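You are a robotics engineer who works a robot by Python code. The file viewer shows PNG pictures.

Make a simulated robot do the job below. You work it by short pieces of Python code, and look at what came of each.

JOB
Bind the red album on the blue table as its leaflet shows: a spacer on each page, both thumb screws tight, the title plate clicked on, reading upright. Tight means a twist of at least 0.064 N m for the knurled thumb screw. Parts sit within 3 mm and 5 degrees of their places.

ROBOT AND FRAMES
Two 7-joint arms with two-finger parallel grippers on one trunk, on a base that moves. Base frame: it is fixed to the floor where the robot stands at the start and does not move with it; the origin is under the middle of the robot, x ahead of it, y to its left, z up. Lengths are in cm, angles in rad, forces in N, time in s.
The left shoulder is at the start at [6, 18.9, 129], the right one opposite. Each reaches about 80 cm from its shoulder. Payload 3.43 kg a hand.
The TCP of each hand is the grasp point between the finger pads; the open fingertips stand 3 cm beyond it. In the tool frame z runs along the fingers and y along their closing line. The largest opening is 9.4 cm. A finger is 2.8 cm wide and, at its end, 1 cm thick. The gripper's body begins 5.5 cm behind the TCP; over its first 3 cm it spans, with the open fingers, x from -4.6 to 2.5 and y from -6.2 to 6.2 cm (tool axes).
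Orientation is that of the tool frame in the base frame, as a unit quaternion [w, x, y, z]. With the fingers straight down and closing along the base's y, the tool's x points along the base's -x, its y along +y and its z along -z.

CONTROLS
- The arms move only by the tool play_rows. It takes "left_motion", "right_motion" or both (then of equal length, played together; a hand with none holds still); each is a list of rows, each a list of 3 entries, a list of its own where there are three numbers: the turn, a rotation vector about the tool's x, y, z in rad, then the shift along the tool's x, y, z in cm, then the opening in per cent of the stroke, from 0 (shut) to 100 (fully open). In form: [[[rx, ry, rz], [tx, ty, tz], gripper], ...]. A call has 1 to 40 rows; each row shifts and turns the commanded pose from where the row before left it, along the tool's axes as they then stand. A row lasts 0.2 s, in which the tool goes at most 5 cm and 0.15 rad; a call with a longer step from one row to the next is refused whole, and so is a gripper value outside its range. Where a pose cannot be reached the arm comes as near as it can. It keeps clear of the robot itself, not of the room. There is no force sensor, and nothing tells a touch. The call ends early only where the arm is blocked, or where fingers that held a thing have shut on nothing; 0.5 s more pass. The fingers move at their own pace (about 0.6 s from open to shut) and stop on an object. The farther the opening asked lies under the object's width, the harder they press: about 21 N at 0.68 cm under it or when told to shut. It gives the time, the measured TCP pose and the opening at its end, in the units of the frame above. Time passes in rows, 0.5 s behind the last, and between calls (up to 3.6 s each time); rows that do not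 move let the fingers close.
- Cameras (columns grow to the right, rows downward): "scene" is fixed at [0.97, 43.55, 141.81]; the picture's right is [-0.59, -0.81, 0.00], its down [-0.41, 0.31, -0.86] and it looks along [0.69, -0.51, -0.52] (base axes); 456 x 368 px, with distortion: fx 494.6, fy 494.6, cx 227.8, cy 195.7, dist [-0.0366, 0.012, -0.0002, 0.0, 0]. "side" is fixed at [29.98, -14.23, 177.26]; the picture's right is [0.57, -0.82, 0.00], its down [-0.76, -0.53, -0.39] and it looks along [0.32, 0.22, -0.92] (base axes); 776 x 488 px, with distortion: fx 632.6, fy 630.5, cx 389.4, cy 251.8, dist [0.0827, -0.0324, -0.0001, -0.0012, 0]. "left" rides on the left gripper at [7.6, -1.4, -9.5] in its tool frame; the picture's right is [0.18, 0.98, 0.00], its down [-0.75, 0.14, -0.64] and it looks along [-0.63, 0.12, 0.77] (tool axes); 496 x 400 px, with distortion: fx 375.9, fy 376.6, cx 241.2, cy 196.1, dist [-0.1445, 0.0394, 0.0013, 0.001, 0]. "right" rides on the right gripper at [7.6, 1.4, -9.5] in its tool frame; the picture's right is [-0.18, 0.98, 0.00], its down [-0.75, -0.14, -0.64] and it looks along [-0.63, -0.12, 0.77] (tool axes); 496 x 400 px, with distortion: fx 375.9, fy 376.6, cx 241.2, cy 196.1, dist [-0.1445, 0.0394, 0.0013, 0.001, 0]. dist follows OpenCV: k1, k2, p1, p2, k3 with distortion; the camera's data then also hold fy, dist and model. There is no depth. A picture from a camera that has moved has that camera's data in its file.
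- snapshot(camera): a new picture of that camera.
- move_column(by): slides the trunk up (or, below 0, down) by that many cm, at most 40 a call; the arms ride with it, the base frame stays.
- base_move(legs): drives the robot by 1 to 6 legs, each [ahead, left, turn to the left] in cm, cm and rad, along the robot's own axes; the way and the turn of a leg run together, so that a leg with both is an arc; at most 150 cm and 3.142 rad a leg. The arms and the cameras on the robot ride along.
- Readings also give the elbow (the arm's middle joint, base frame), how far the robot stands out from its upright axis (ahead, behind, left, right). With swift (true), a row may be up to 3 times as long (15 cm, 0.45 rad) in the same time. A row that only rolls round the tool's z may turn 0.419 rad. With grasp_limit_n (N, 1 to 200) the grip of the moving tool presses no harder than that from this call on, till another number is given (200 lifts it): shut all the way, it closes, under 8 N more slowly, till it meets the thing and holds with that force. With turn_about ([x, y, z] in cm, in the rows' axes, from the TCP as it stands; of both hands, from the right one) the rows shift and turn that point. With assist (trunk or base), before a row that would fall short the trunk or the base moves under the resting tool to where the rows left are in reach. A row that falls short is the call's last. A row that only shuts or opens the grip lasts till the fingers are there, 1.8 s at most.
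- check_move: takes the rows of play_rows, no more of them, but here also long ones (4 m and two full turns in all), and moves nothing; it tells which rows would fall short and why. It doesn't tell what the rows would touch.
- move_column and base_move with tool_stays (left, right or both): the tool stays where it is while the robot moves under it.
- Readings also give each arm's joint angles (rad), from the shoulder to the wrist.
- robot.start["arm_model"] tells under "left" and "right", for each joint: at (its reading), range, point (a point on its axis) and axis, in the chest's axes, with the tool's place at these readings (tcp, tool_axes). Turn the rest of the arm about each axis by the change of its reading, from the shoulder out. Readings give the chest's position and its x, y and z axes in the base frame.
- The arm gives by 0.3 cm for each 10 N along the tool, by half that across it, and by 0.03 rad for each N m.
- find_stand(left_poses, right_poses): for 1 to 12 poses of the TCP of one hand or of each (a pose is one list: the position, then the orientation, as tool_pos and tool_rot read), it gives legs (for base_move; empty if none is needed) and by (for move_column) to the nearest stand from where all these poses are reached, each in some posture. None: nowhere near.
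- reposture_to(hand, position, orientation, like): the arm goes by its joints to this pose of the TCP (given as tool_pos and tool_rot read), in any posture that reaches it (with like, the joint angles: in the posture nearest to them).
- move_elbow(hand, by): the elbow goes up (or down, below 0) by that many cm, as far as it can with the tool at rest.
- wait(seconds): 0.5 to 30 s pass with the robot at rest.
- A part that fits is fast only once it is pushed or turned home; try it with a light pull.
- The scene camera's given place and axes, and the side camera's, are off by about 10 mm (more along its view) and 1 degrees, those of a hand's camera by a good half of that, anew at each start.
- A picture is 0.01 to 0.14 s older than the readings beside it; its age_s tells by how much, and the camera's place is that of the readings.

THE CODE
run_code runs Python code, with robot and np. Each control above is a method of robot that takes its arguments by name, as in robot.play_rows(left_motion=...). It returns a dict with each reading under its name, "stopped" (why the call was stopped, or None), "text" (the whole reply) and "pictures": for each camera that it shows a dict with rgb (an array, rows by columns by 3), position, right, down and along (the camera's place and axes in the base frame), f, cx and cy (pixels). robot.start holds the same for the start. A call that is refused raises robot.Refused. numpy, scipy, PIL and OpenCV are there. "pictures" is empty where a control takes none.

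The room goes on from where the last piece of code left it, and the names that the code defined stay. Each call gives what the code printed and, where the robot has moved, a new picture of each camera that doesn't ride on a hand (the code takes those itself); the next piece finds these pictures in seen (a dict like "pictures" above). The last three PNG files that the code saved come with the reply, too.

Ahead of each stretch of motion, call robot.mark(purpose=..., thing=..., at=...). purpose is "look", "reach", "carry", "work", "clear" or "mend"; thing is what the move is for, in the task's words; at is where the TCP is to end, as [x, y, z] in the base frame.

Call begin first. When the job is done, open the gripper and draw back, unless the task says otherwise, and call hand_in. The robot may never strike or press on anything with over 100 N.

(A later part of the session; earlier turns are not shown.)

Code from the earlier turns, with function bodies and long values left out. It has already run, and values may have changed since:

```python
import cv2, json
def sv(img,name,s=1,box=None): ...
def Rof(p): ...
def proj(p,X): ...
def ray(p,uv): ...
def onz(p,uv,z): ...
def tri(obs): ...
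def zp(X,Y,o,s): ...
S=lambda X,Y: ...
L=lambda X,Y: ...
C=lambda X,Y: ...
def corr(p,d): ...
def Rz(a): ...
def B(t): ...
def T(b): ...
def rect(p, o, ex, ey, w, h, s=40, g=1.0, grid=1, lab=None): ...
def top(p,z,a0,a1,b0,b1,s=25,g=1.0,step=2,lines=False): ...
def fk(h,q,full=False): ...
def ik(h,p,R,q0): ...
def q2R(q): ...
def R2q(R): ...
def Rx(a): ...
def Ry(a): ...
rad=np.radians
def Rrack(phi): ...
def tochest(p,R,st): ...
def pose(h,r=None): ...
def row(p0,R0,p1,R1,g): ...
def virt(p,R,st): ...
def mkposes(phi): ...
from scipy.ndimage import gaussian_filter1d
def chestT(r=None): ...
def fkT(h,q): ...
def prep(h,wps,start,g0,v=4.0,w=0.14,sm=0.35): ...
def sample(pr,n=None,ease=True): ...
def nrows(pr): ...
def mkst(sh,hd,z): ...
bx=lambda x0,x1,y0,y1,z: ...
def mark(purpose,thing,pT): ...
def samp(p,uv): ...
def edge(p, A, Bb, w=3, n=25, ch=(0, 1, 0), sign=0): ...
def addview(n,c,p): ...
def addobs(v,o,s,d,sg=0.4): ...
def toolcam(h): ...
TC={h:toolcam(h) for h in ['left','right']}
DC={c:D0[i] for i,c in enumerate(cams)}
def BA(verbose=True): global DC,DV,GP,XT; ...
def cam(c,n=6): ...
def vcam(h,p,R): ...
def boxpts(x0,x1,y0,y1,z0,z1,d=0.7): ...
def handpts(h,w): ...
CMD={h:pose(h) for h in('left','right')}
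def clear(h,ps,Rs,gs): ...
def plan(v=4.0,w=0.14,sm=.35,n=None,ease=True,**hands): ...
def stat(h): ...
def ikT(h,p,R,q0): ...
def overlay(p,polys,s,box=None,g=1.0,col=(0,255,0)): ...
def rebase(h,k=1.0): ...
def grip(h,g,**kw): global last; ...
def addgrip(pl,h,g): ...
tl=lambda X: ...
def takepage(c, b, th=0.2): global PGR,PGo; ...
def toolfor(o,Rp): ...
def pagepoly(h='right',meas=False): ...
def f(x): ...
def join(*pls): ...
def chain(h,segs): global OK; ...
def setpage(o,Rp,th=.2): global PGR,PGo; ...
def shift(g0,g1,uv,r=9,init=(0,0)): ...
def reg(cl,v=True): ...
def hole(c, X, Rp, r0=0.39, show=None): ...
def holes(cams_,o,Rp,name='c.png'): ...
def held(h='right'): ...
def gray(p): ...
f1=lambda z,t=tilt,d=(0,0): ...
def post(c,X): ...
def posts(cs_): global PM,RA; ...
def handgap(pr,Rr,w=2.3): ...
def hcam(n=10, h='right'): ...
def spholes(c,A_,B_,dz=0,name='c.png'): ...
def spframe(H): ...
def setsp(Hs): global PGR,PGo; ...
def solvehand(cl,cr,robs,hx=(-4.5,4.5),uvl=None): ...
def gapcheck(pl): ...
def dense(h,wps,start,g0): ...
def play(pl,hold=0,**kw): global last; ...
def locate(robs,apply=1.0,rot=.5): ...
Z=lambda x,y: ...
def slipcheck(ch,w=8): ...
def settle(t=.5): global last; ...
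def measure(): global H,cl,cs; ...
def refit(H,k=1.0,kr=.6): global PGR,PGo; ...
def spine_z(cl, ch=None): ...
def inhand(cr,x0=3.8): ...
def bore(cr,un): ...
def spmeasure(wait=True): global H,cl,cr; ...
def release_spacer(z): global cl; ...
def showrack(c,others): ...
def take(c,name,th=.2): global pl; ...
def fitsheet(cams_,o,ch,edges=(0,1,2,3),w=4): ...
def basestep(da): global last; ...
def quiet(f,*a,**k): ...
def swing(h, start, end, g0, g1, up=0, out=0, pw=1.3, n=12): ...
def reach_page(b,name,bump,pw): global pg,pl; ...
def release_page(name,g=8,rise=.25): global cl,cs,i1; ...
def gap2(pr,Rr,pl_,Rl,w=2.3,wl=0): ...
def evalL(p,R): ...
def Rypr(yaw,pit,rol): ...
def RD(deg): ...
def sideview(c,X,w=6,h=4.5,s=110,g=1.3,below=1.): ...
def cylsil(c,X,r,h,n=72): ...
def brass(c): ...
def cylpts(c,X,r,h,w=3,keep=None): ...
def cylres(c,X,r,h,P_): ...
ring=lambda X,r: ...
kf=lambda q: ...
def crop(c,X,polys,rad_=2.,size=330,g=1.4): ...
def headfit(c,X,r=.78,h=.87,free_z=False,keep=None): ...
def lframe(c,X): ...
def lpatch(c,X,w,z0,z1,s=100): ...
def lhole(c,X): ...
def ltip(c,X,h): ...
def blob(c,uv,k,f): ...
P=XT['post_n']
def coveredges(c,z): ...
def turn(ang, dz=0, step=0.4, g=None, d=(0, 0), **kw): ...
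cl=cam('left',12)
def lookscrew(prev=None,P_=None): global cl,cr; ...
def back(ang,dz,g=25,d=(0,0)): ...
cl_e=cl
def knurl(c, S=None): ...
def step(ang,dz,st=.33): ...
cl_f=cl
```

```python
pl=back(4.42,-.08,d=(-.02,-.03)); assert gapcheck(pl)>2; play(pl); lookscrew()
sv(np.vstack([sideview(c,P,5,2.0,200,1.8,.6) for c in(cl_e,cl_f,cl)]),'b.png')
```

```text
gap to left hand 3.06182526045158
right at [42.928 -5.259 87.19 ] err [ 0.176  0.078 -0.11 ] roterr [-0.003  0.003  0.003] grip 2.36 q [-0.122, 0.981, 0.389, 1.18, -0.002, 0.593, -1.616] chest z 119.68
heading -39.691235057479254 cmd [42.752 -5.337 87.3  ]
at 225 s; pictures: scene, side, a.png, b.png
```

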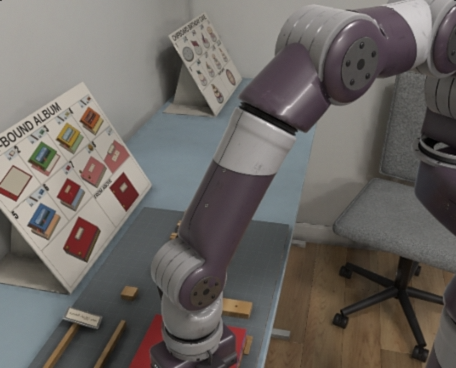

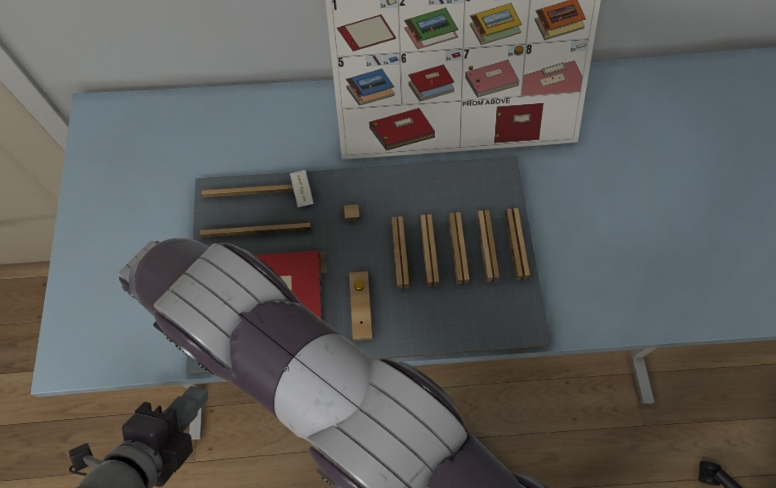

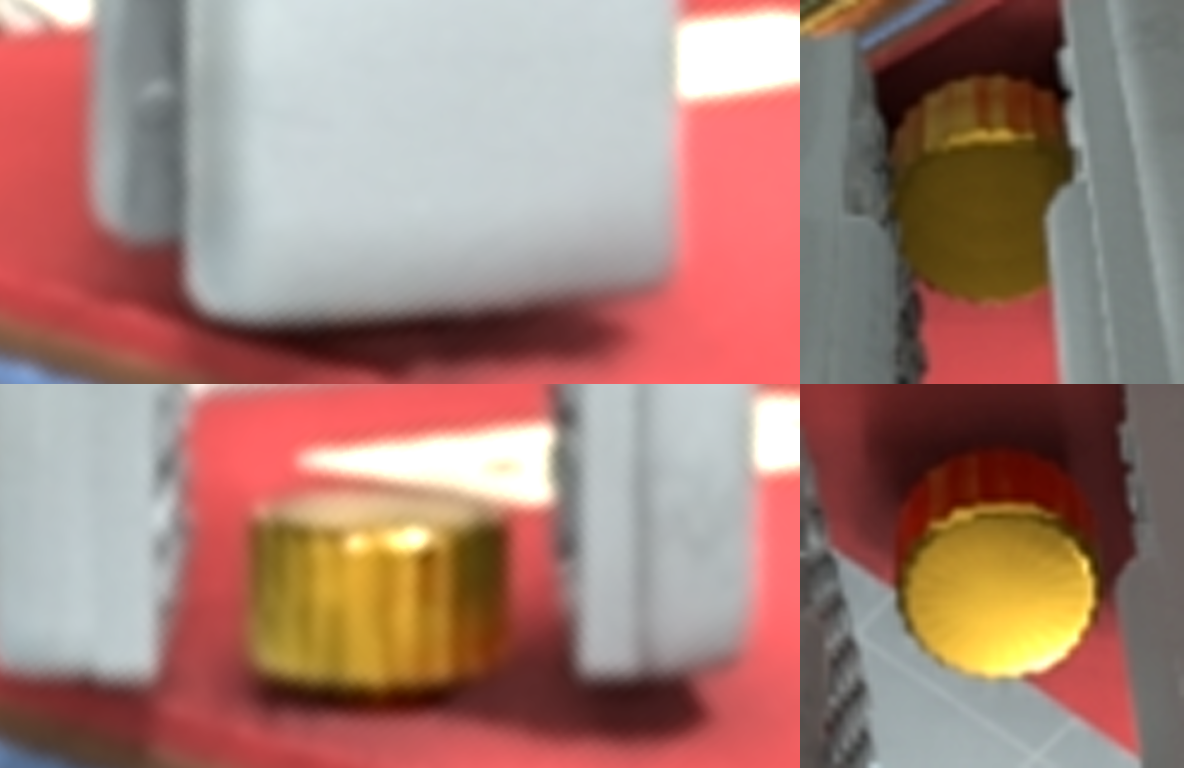

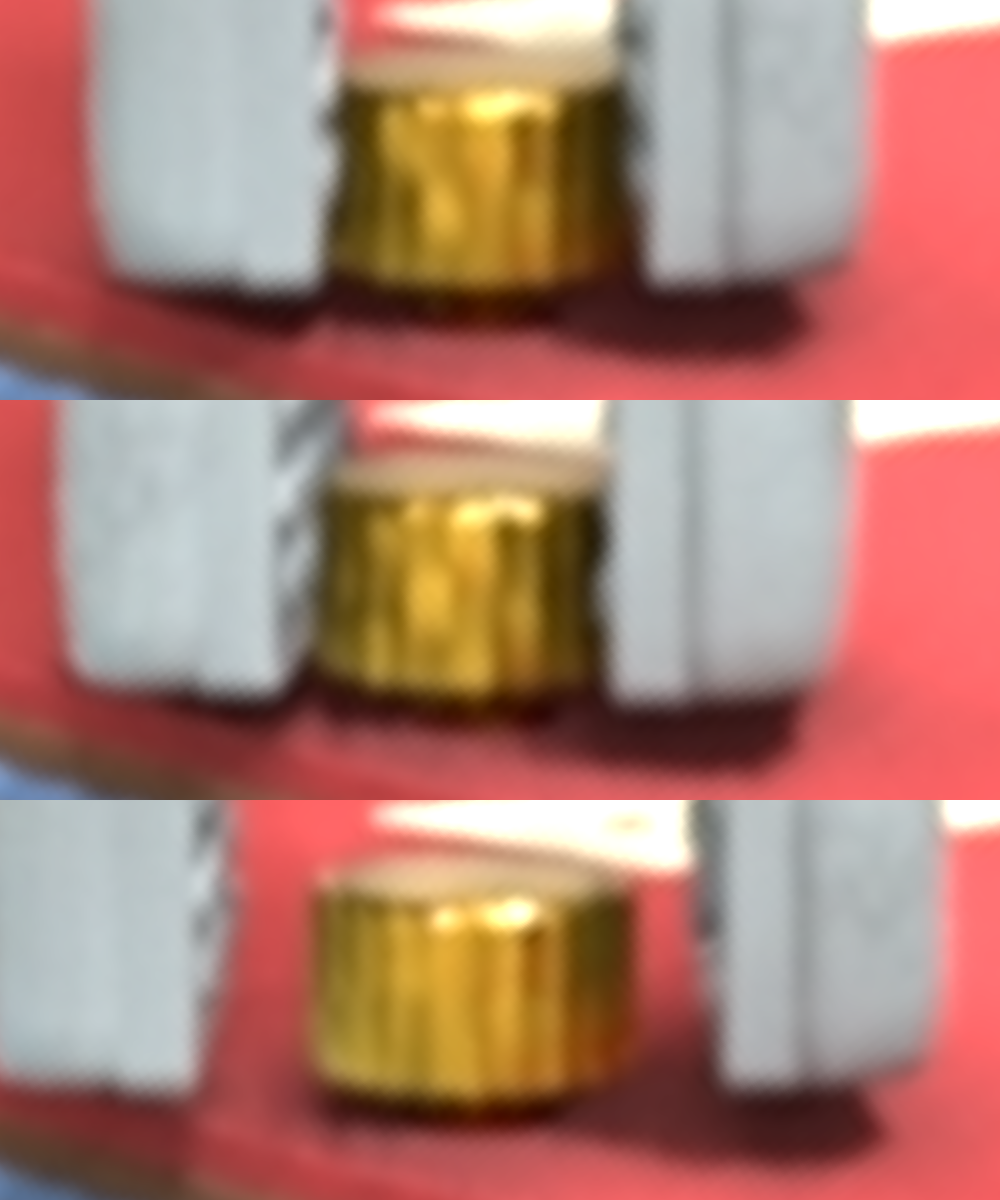

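```python
p,R=CMD['right']; pl=chain('right',[([(p+[-.04,-.05,0],R,22)],dict(n=1))]); play(addgrip(pl,'right',0))
cl=cam('left',12); cr=hcam(); KN=[cr]; cl_g=cl; SK=[0,-.02,2.33]
step(rad(90),.02); step(rad(90),.02); sv(np.vstack([sideview(c,P,5,2.0,200,1.8,.6) for c in(cl_e,cl_g,cl)]),'c.png')
```

```text
right 1 rows; near: {('album', 'fing'): (0.58, 1), ('table', 'held'): (1.95, 1), ('album', 'held'): (-0.72, 1)}
every row is in reach
right at [42.823 -5.276 87.1  ] err [ 0.111  0.11  -0.2  ] roterr [-0.002 -0.006 -0.007] grip 1.49 q [-0.122, 0.976, 0.393, 1.185, -0.01, 0.583, -1.602] chest z 119.68
right at [42.832 -5.297 87.19 ] err [ 0.12  0.09 -0.09] roterr [-0.004 -0.002 -0.004] grip 1.49 q [-0.12, 0.97, 0.403, 1.18, -0.003, 0.586, -0.038] chest z 119.68
heading -129.69123505747925 cmd [42.712 -5.387 87.28 ]
right at [42.816 -5.206 87.21 ] err [ 0.104  0.181 -0.05 ] roterr [-0.007  0.001 -0.009] grip 1.49 q [-0.122, 0.974, 0.407, 1.166, -0.003, 0.6, 1.534] chest z 119.68
heading 140.30876494252075 cmd [42.712 -5.387 87.26 ]
at 229 s; pictures: scene, side, a.png, b.png, c.png
```

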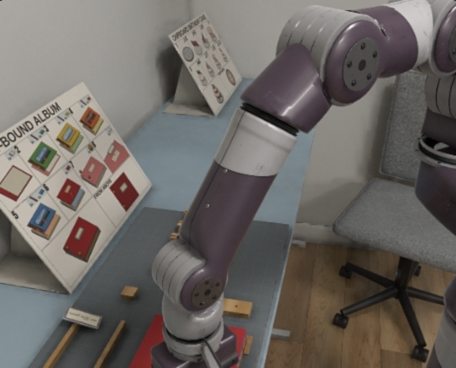

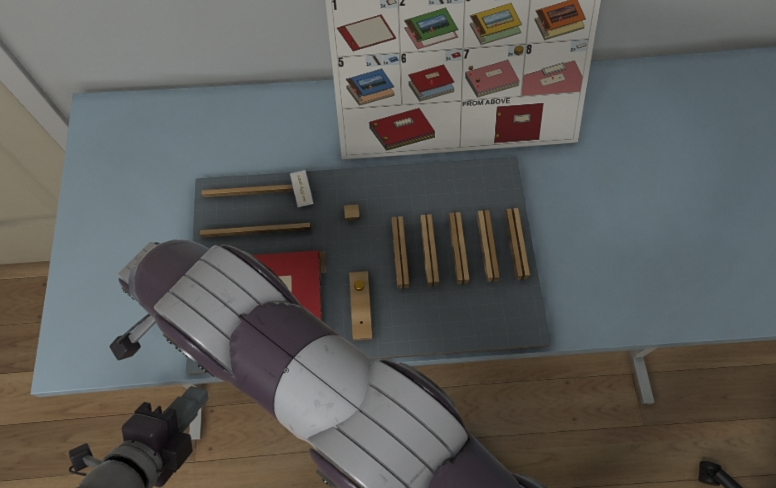

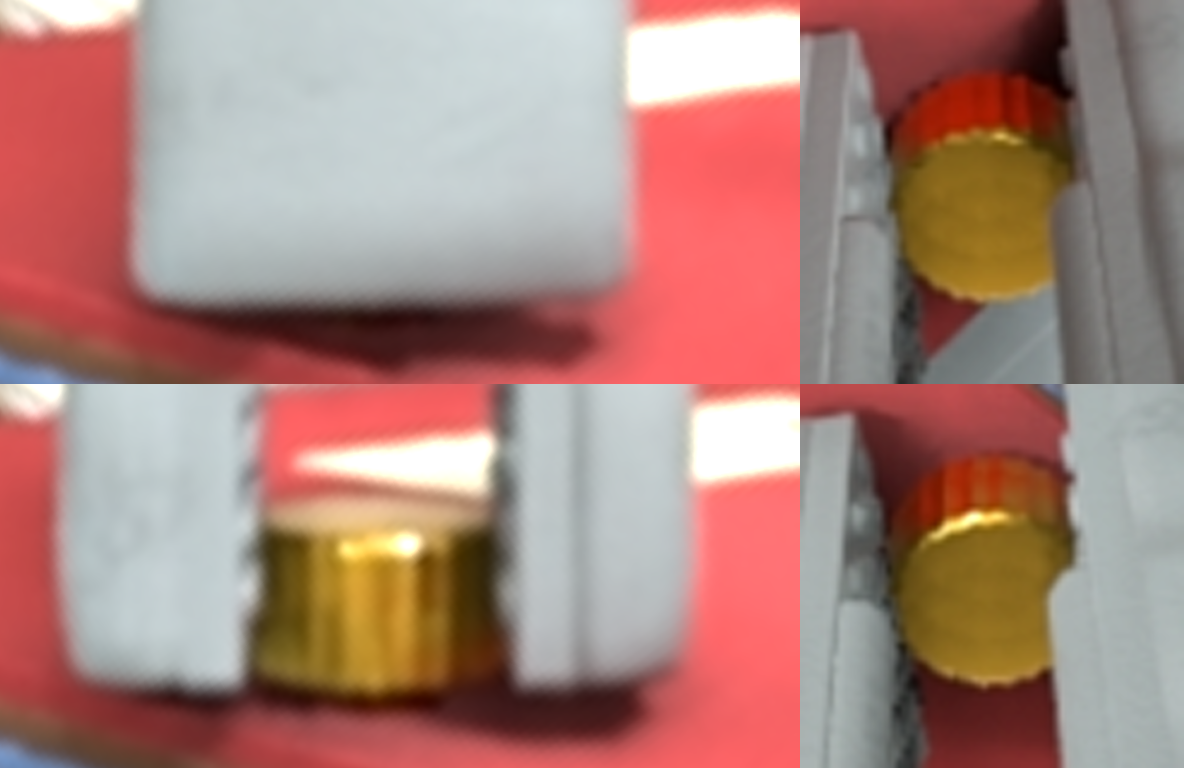

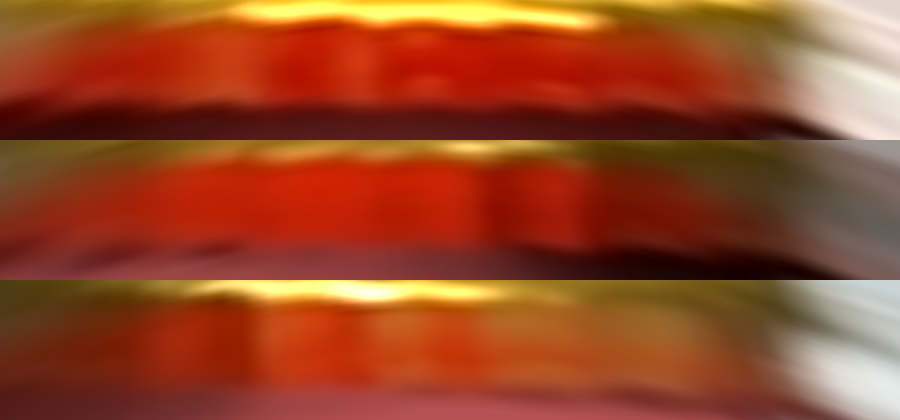

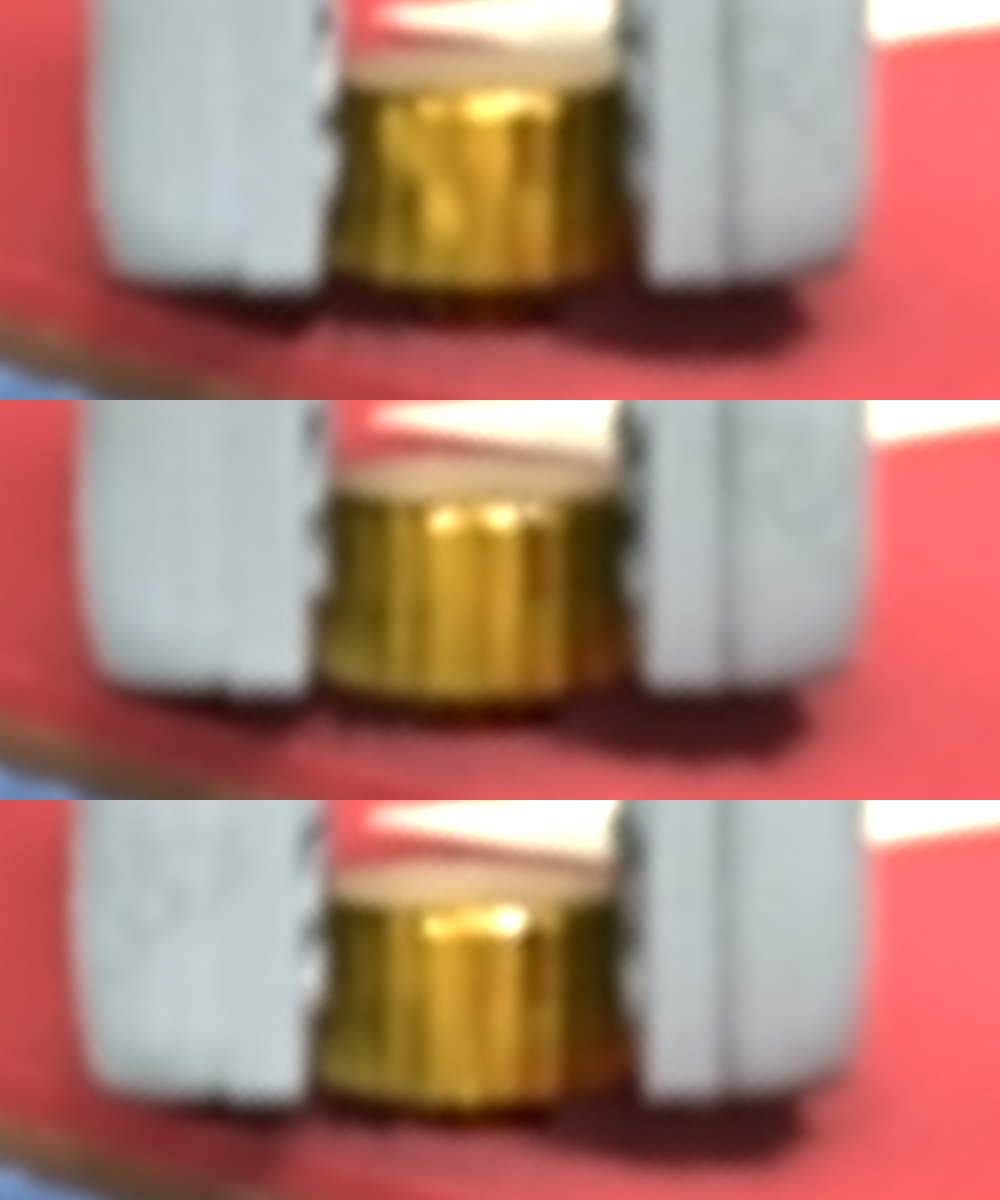

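```python
cl_h=cl; step(rad(70),.01,.31)
```

```text
right at [42.992 -5.338 87.31 ] err [0.281 0.049 0.06 ] roterr [ 0.004  0.001 -0.004] grip 1.49 q [-0.12, 0.962, 0.417, 1.171, -0.002, 0.588, 2.751] chest z 119.68
heading 70.30876494252078 cmd [42.712 -5.387 87.25 ]
at 230 s; pictures: scene, side, a.png, b.png
```

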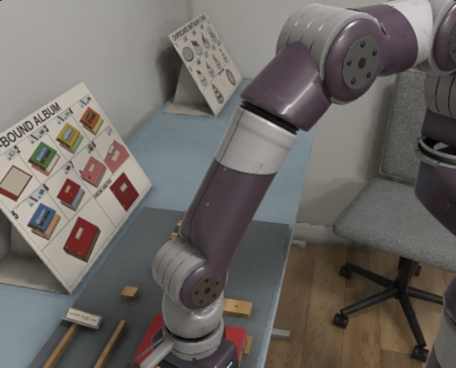

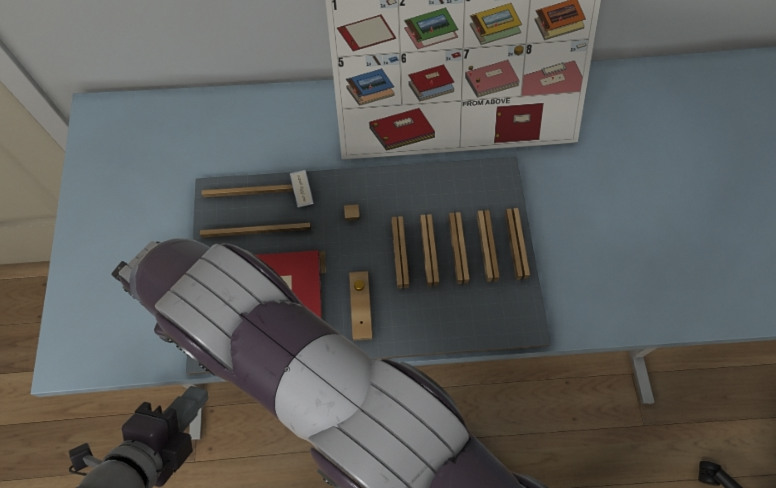

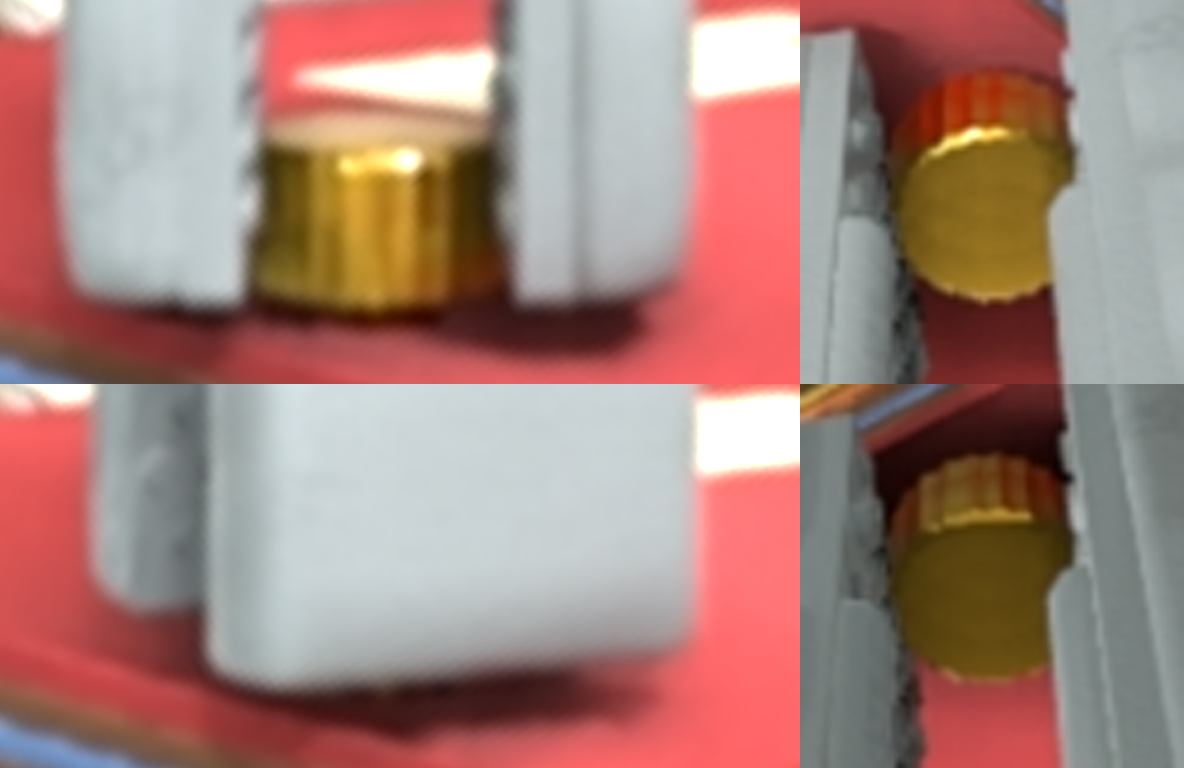

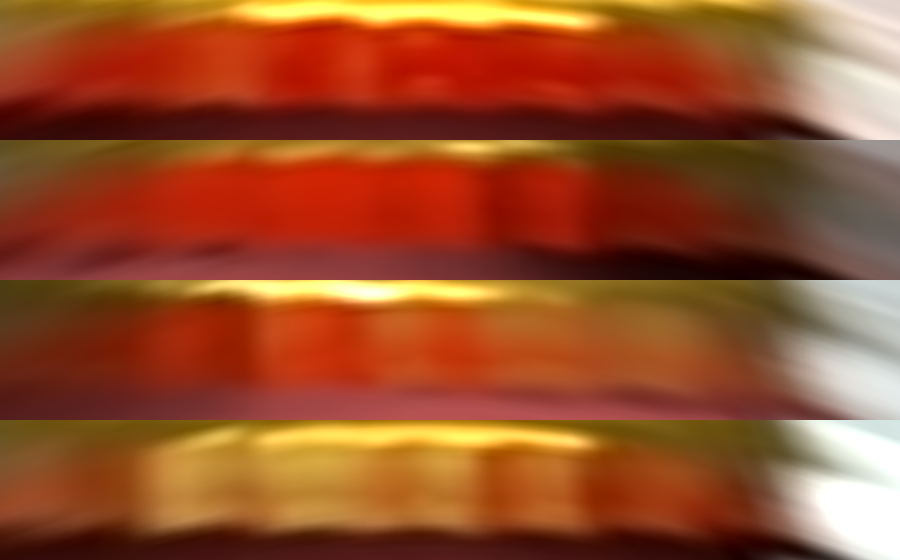

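```python
pl=back(5.58,0,d=(-.03,0)); assert gapcheck(pl)>2; play(pl); lookscrew(); cr_o=cr
p,R=CMD['right']; Xh,e=headfit(cr,p+R@SK,.8,.85); print((Xh-p)@R,e)
sv(crop(cr,Xh,[ring(Xh,.8),ring(Xh-[0,0,.85],.8),ring(p+R@SK,.1)],2.2,500,1.1),'b.png')
```

```text
gap to left hand 3.0206576372135157
right at [42.837 -5.275 87.17 ] err [ 0.155  0.112 -0.08 ] roterr [-0.002 -0.002  0.006] grip 2.35 q [-0.12, 0.963, 0.426, 1.157, -0.003, 0.593, -2.838] chest z 119.68
heading 30.019214625520128 cmd [42.682 -5.387 87.25 ]
[-0.055 -0.021  2.33 ] 0.512171322102688
at 234 s; pictures: scene, side, a.png, b.png
```

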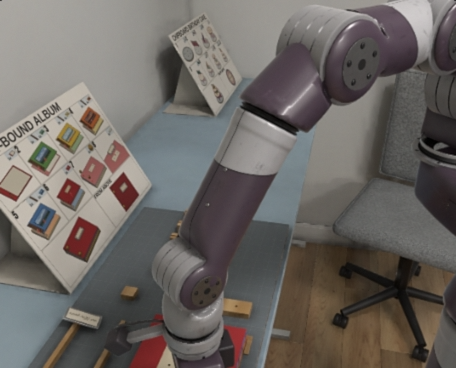

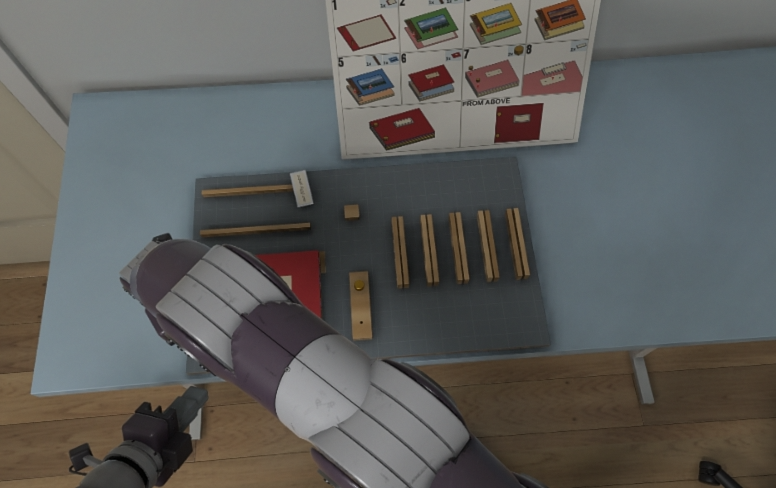

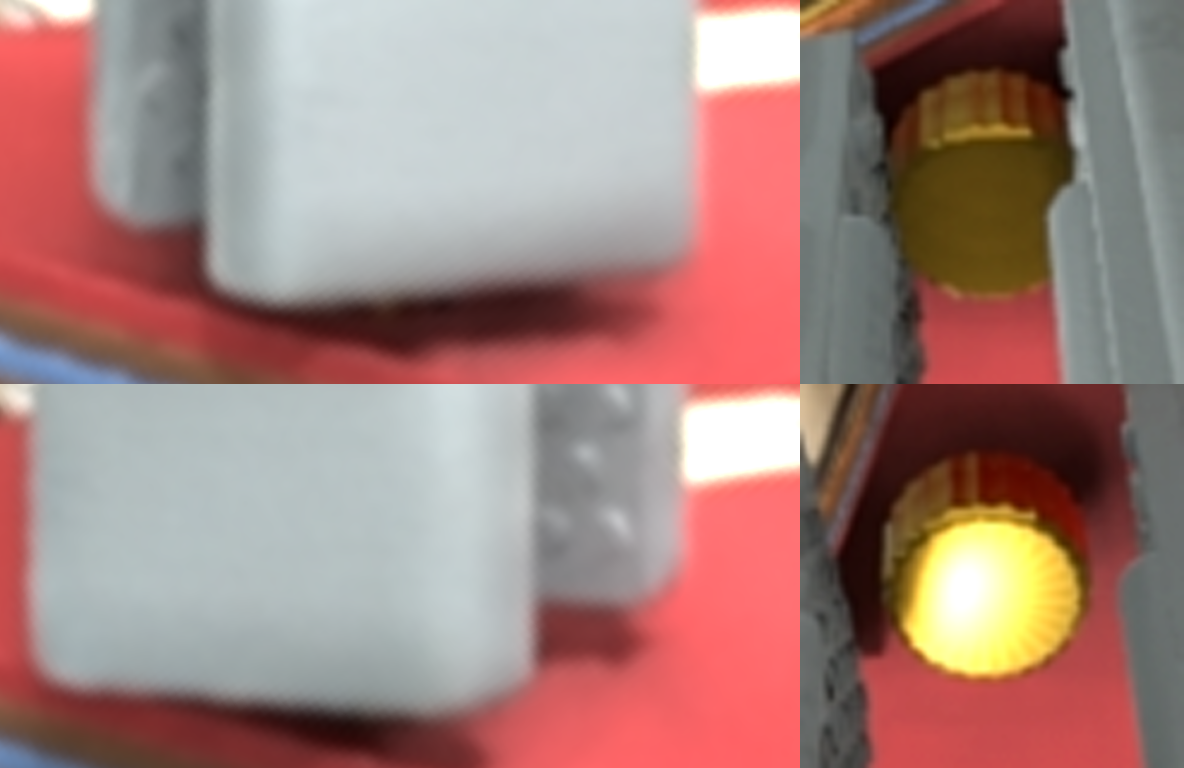

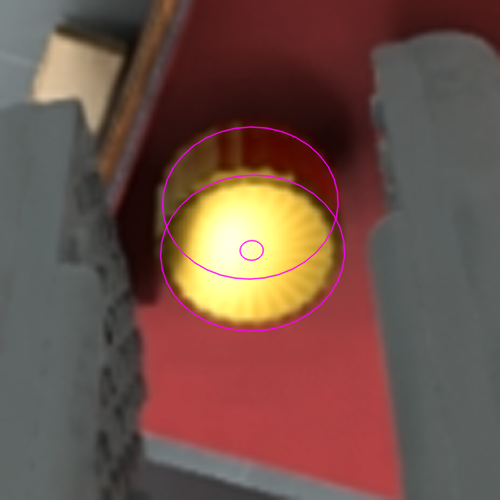

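```python
grip('right',0); cr=hcam(); KN=[cr]
step(rad(70),.06,.31); cl_i=cl; sv(np.vstack([sideview(c,P,5,2.0,200,1.8,.6) for c in(cl_g,cl_h,cl)]),'c.png')
```

```text
None
right at [42.857 -5.266 87.16 ] err [ 0.176  0.121 -0.09 ] roterr [-0.002  0.    -0.003] grip 1.46 q [-0.12, 0.962, 0.428, 1.157, -0.002, 0.593, -2.831] chest z 119.68
right at [43.026 -5.249 87.16 ] err [ 0.345  0.138 -0.03 ] roterr [-0.001 -0.004 -0.002] grip 1.46 q [-0.12, 0.955, 0.435, 1.161, -0.005, 0.585, -1.604] chest z 119.68
heading -39.98078537447988 cmd [42.682 -5.387 87.19 ]
at 236 s; pictures: scene, side, a.png, b.png, c.png
```

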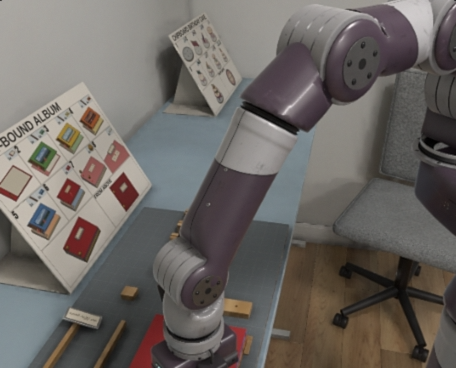

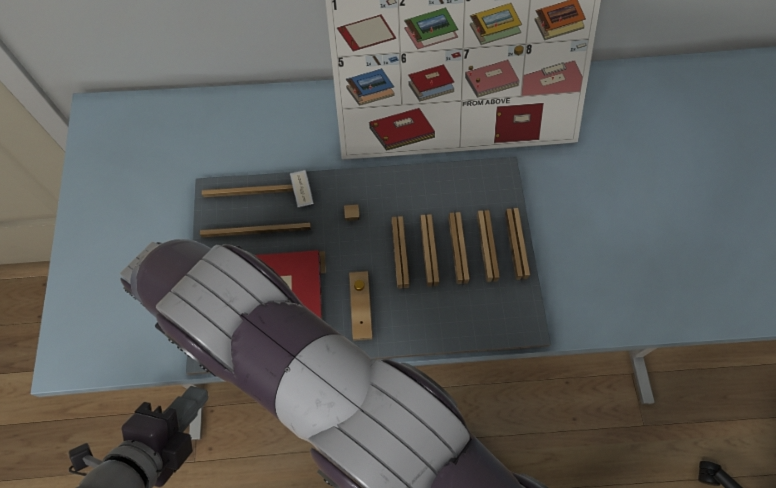

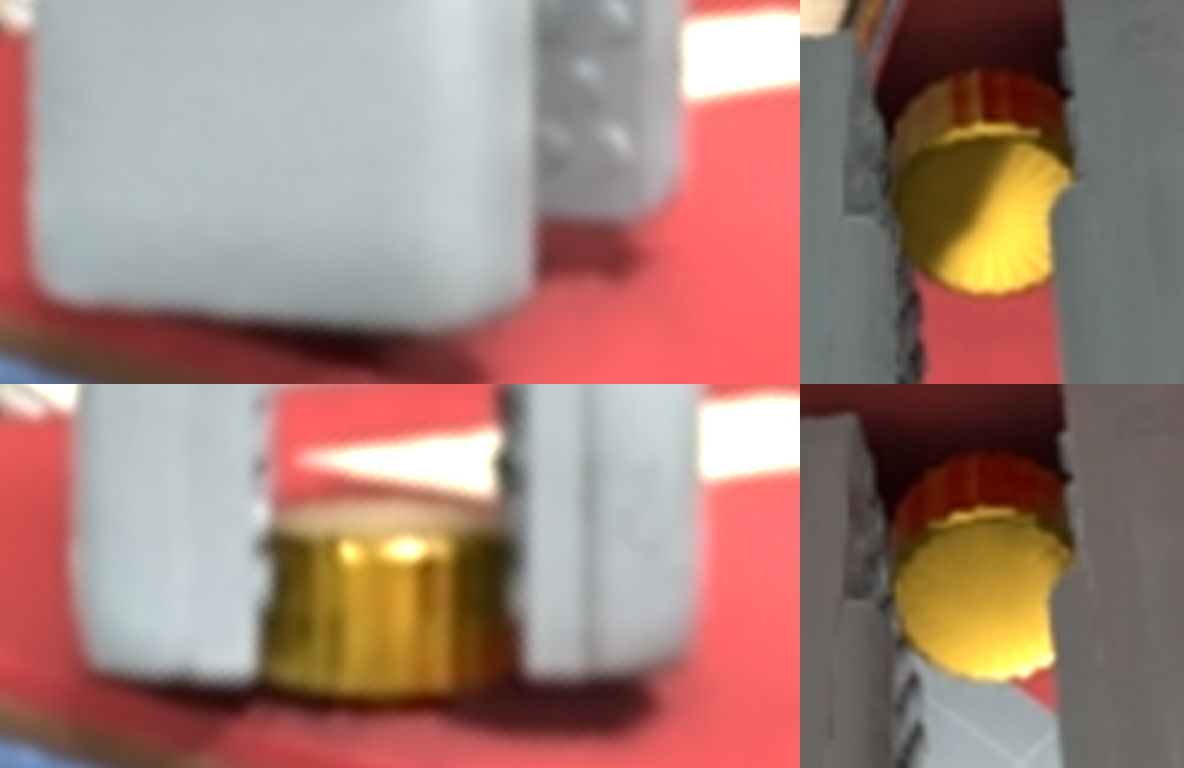

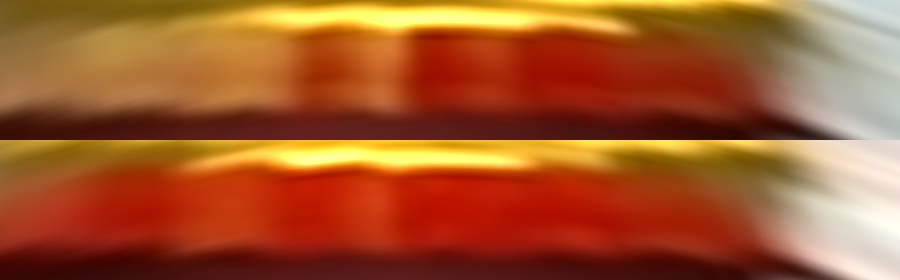

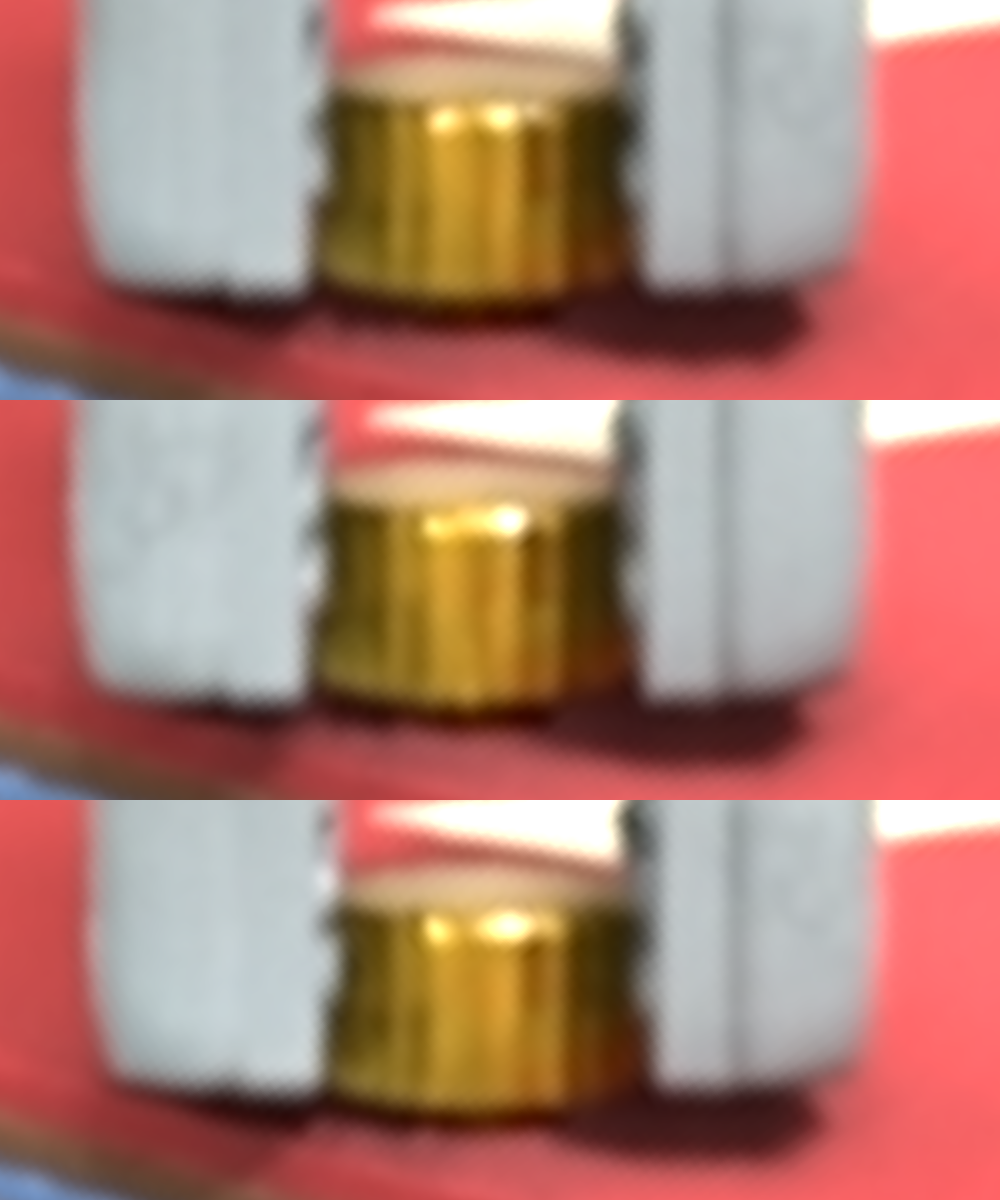

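```python
step(rad(39),.01,.24)
# count the ribs on the head's top
t=corr(TC['right'],DC['right']); a=np.radians(np.arange(0,360,1.))
for c,S in((cr_o,(-.055,-.02,2.33)),(KN[0],(-.055,-.02,2.33))):
    G=np.array([[S[0]+r*np.cos(x),S[1]+r*np.sin(x),S[2]] for r in np.arange(.5,.8,.02) for x in a]); v=samp(c,proj(t,G).reshape(-1,360,2))[...,1].mean(0)
    F=np.abs(np.fft.rfft(v-gaussian_filter1d(v,8,mode='wrap'))); print({k:round(F[k]) for k in range(18,28)})
```

```text
right at [42.998 -5.252 87.15 ] err [ 0.316  0.135 -0.03 ] roterr [-0.003 -0.002  0.001] grip 1.46 q [-0.122, 0.958, 0.435, 1.155, -0.007, 0.592, -0.923] chest z 119.68
heading -78.98078537447986 cmd [42.682 -5.387 87.18 ]
{18: 32, 19: 77, 20: 57, 21: 122, 22: 69, 23: 110, 24: 110, 25: 143, 26: 28, 27: 39}
{18: 78, 19: 96, 20: 37, 21: 31, 22: 86, 23: 47, 24: 85, 25: 110, 26: 23, 27: 27}
at 237 s; pictures: scene, side, a.png, b.png
```

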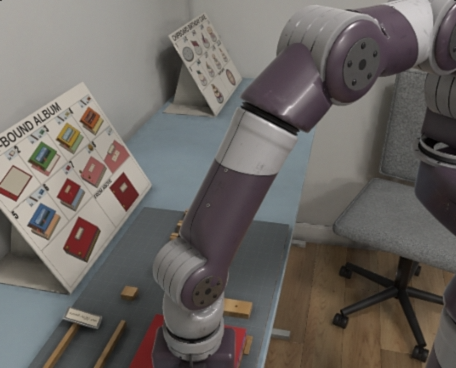

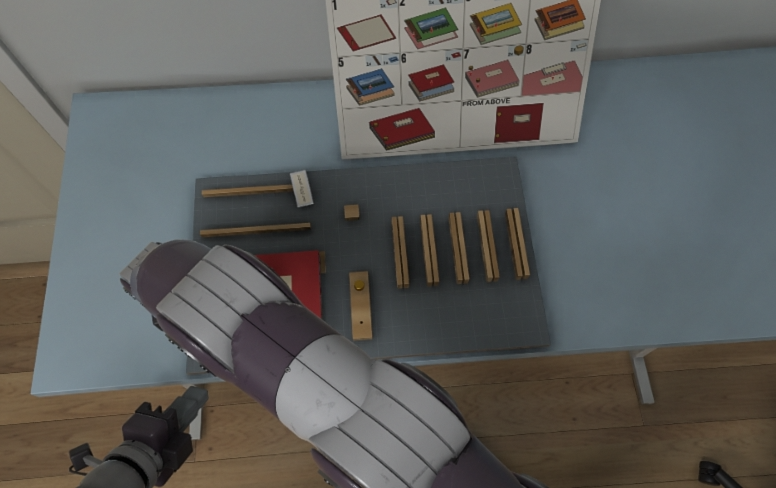

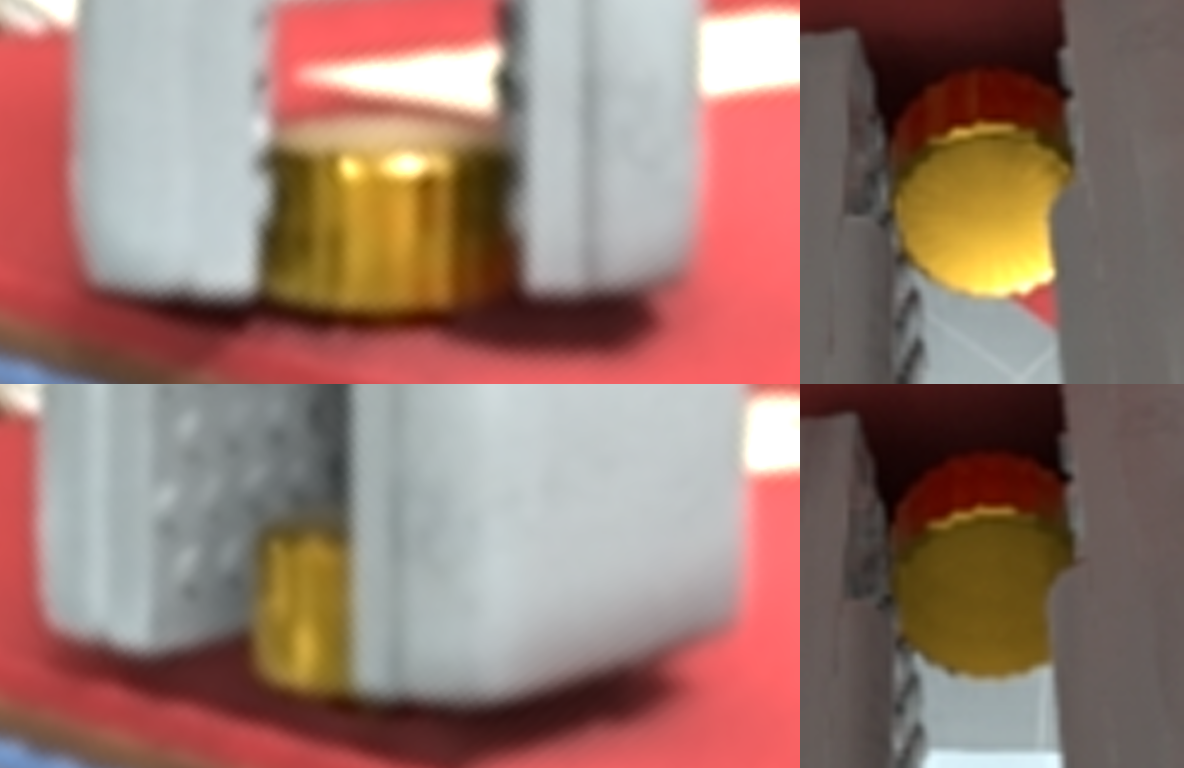

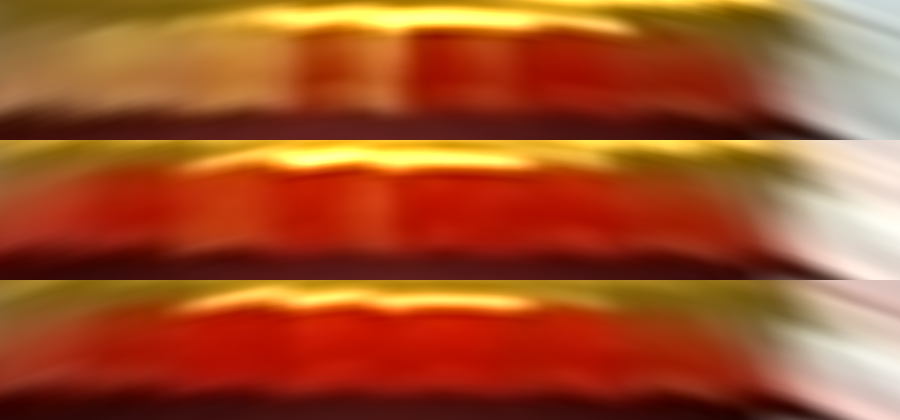

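```python
def kphase(c,S=None,per=15.6):
    t=corr(TC['right'],DC['right']); S=SK if S is None else S
    ad=np.arange(-36,56,.5); a=np.radians(ad); z=np.arange(.55,1.25,.005); G=np.stack([S[0]+.8*np.cos(a)[None]+0*z[:,None],S[1]+.8*np.sin(a)[None]+0*z[:,None],S[2]+z[:,None]+0*a[None]],-1)
    uv=proj(t,G.reshape(-1,3)).reshape(len(z),len(a),2).astype(np.float32); I=cv2.remap(c['fl'].astype(np.float32),uv[...,0],uv[...,1],cv2.INTER_CUBIC)
    fg=I[:15].mean(0); bg=I[-25:].mean(0); d=fg-bg; al=np.clip(((I-bg)*d).sum(2)/(d*d).sum(1),0,1); e=al.sum(0)*.005
    e=e-np.polyval(np.polyfit(ad,e,4),ad); w=np.hanning(len(ad))**.5; Z=(e*w*np.exp(2j*np.pi*(ad-10)/per)).sum()/w.sum()
    best=max(np.arange(13,19,.1),key=lambda q:abs((e*w*np.exp(2j*np.pi*ad/q)).sum()))
    return round(float(np.angle(Z)/2/np.pi*per),1),round(float(abs(Z))*2,3),round(float(best),1)
step(rad(70),.02,.31); print([kphase(c) for c in KN])
```

```text
right at [42.712 -5.302 87.17 ] err [0.03  0.085 0.01 ] roterr [-0.002  0.    -0.002] grip 1.46 q [-0.122, 0.96, 0.436, 1.148, -0.007, 0.597, 0.298] chest z 119.68
heading -148.98078537447986 cmd [42.682 -5.387 87.16 ]
[(-4.6, 0.017, 15.1), (-5.4, 0.016, 15.0), (-5.5, 0.018, 15.2), (-5.7, 0.016, 15.9)]
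at 238 s; pictures: scene, side, a.png, b.png
```

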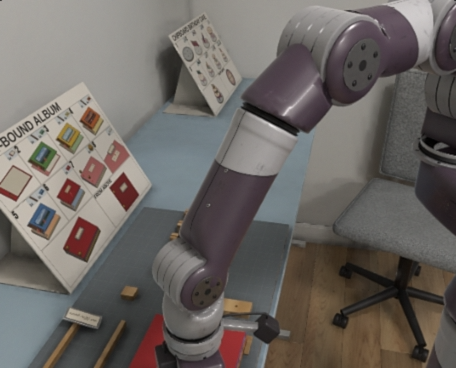

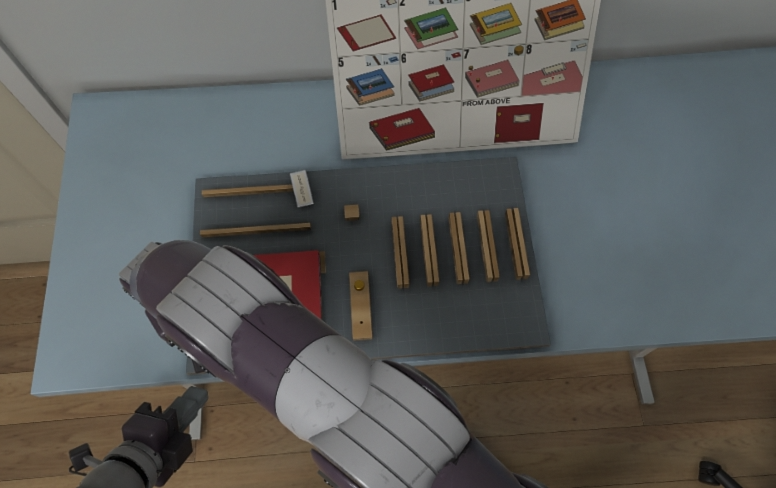

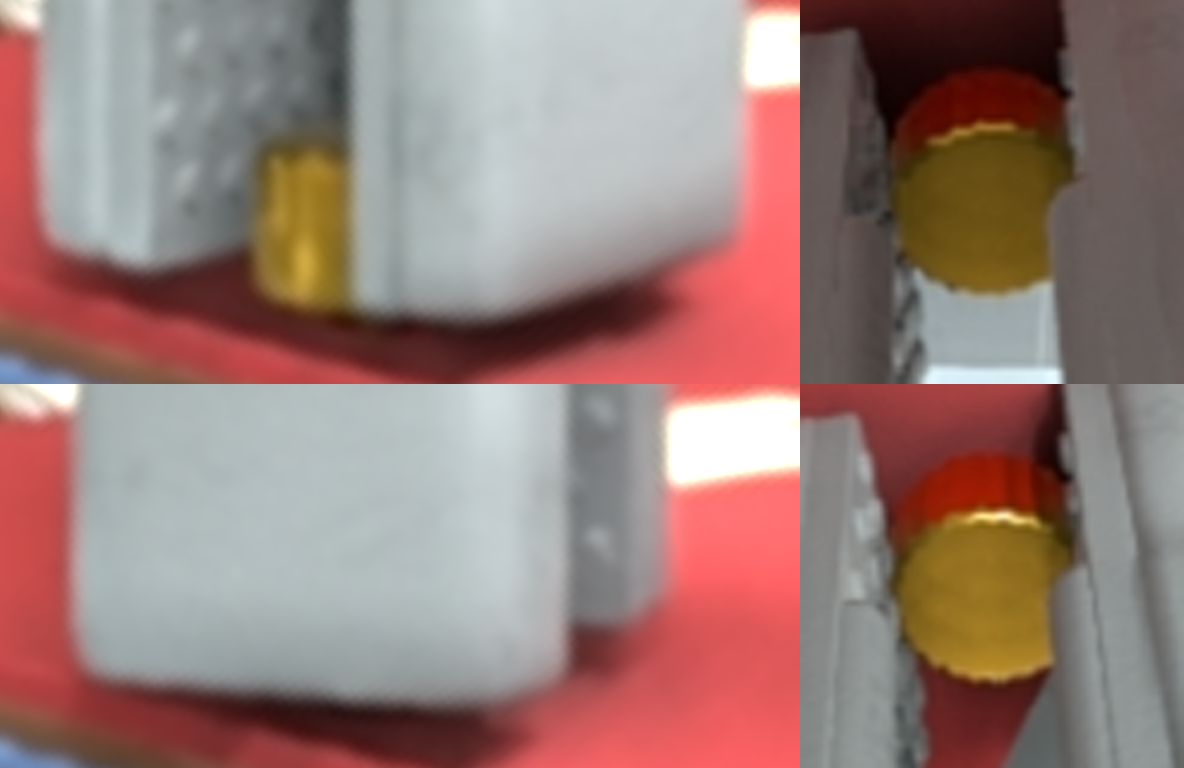

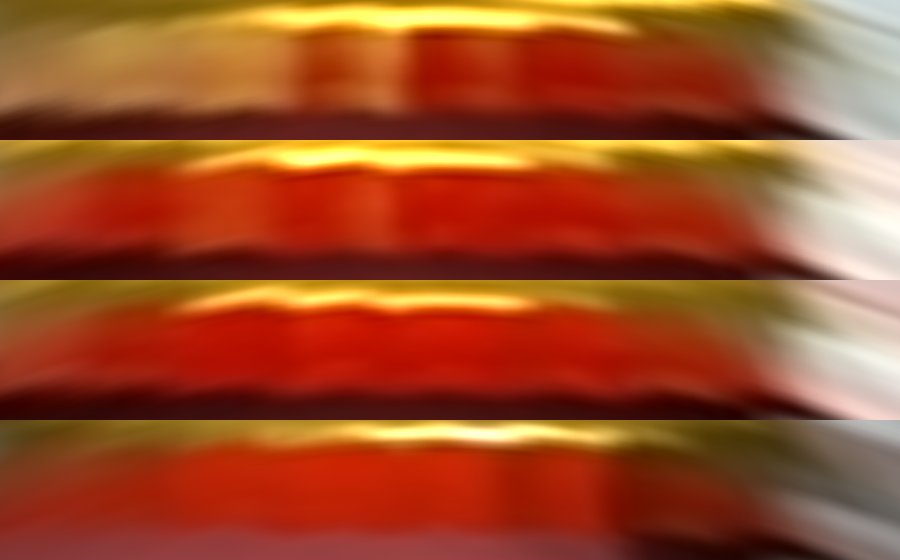

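```python
def dphase(a,b): return (kphase(b)[0]-kphase(a)[0]+7.8)%15.6-7.8
for i in range(2):
    step(rad(67.5),.03,.3); d=dphase(KN[-2],KN[-1]); print('slip',d,kphase(KN[-1]))
    if i==0: cl_j=cl
    if abs(d)>2: break
sv(np.vstack([sideview(c,P,5,2.0,200,1.8,.6) for c in(cl_h,cl_i,cl_j)]),'c.png')
```

```text
right at [42.695 -5.275 87.16 ] err [0.013 0.112 0.03 ] roterr [-0.002 -0.006 -0.007] grip 1.46 q [-0.124, 0.951, 0.445, 1.15, -0.009, 0.588, 1.485] chest z 119.68
heading 143.51921462552014 cmd [42.682 -5.387 87.13 ]
slip -2.4999999999999973 (7.4, 0.003, 18.9)
at 240 s; pictures: scene, side, a.png, b.png, c.png
```

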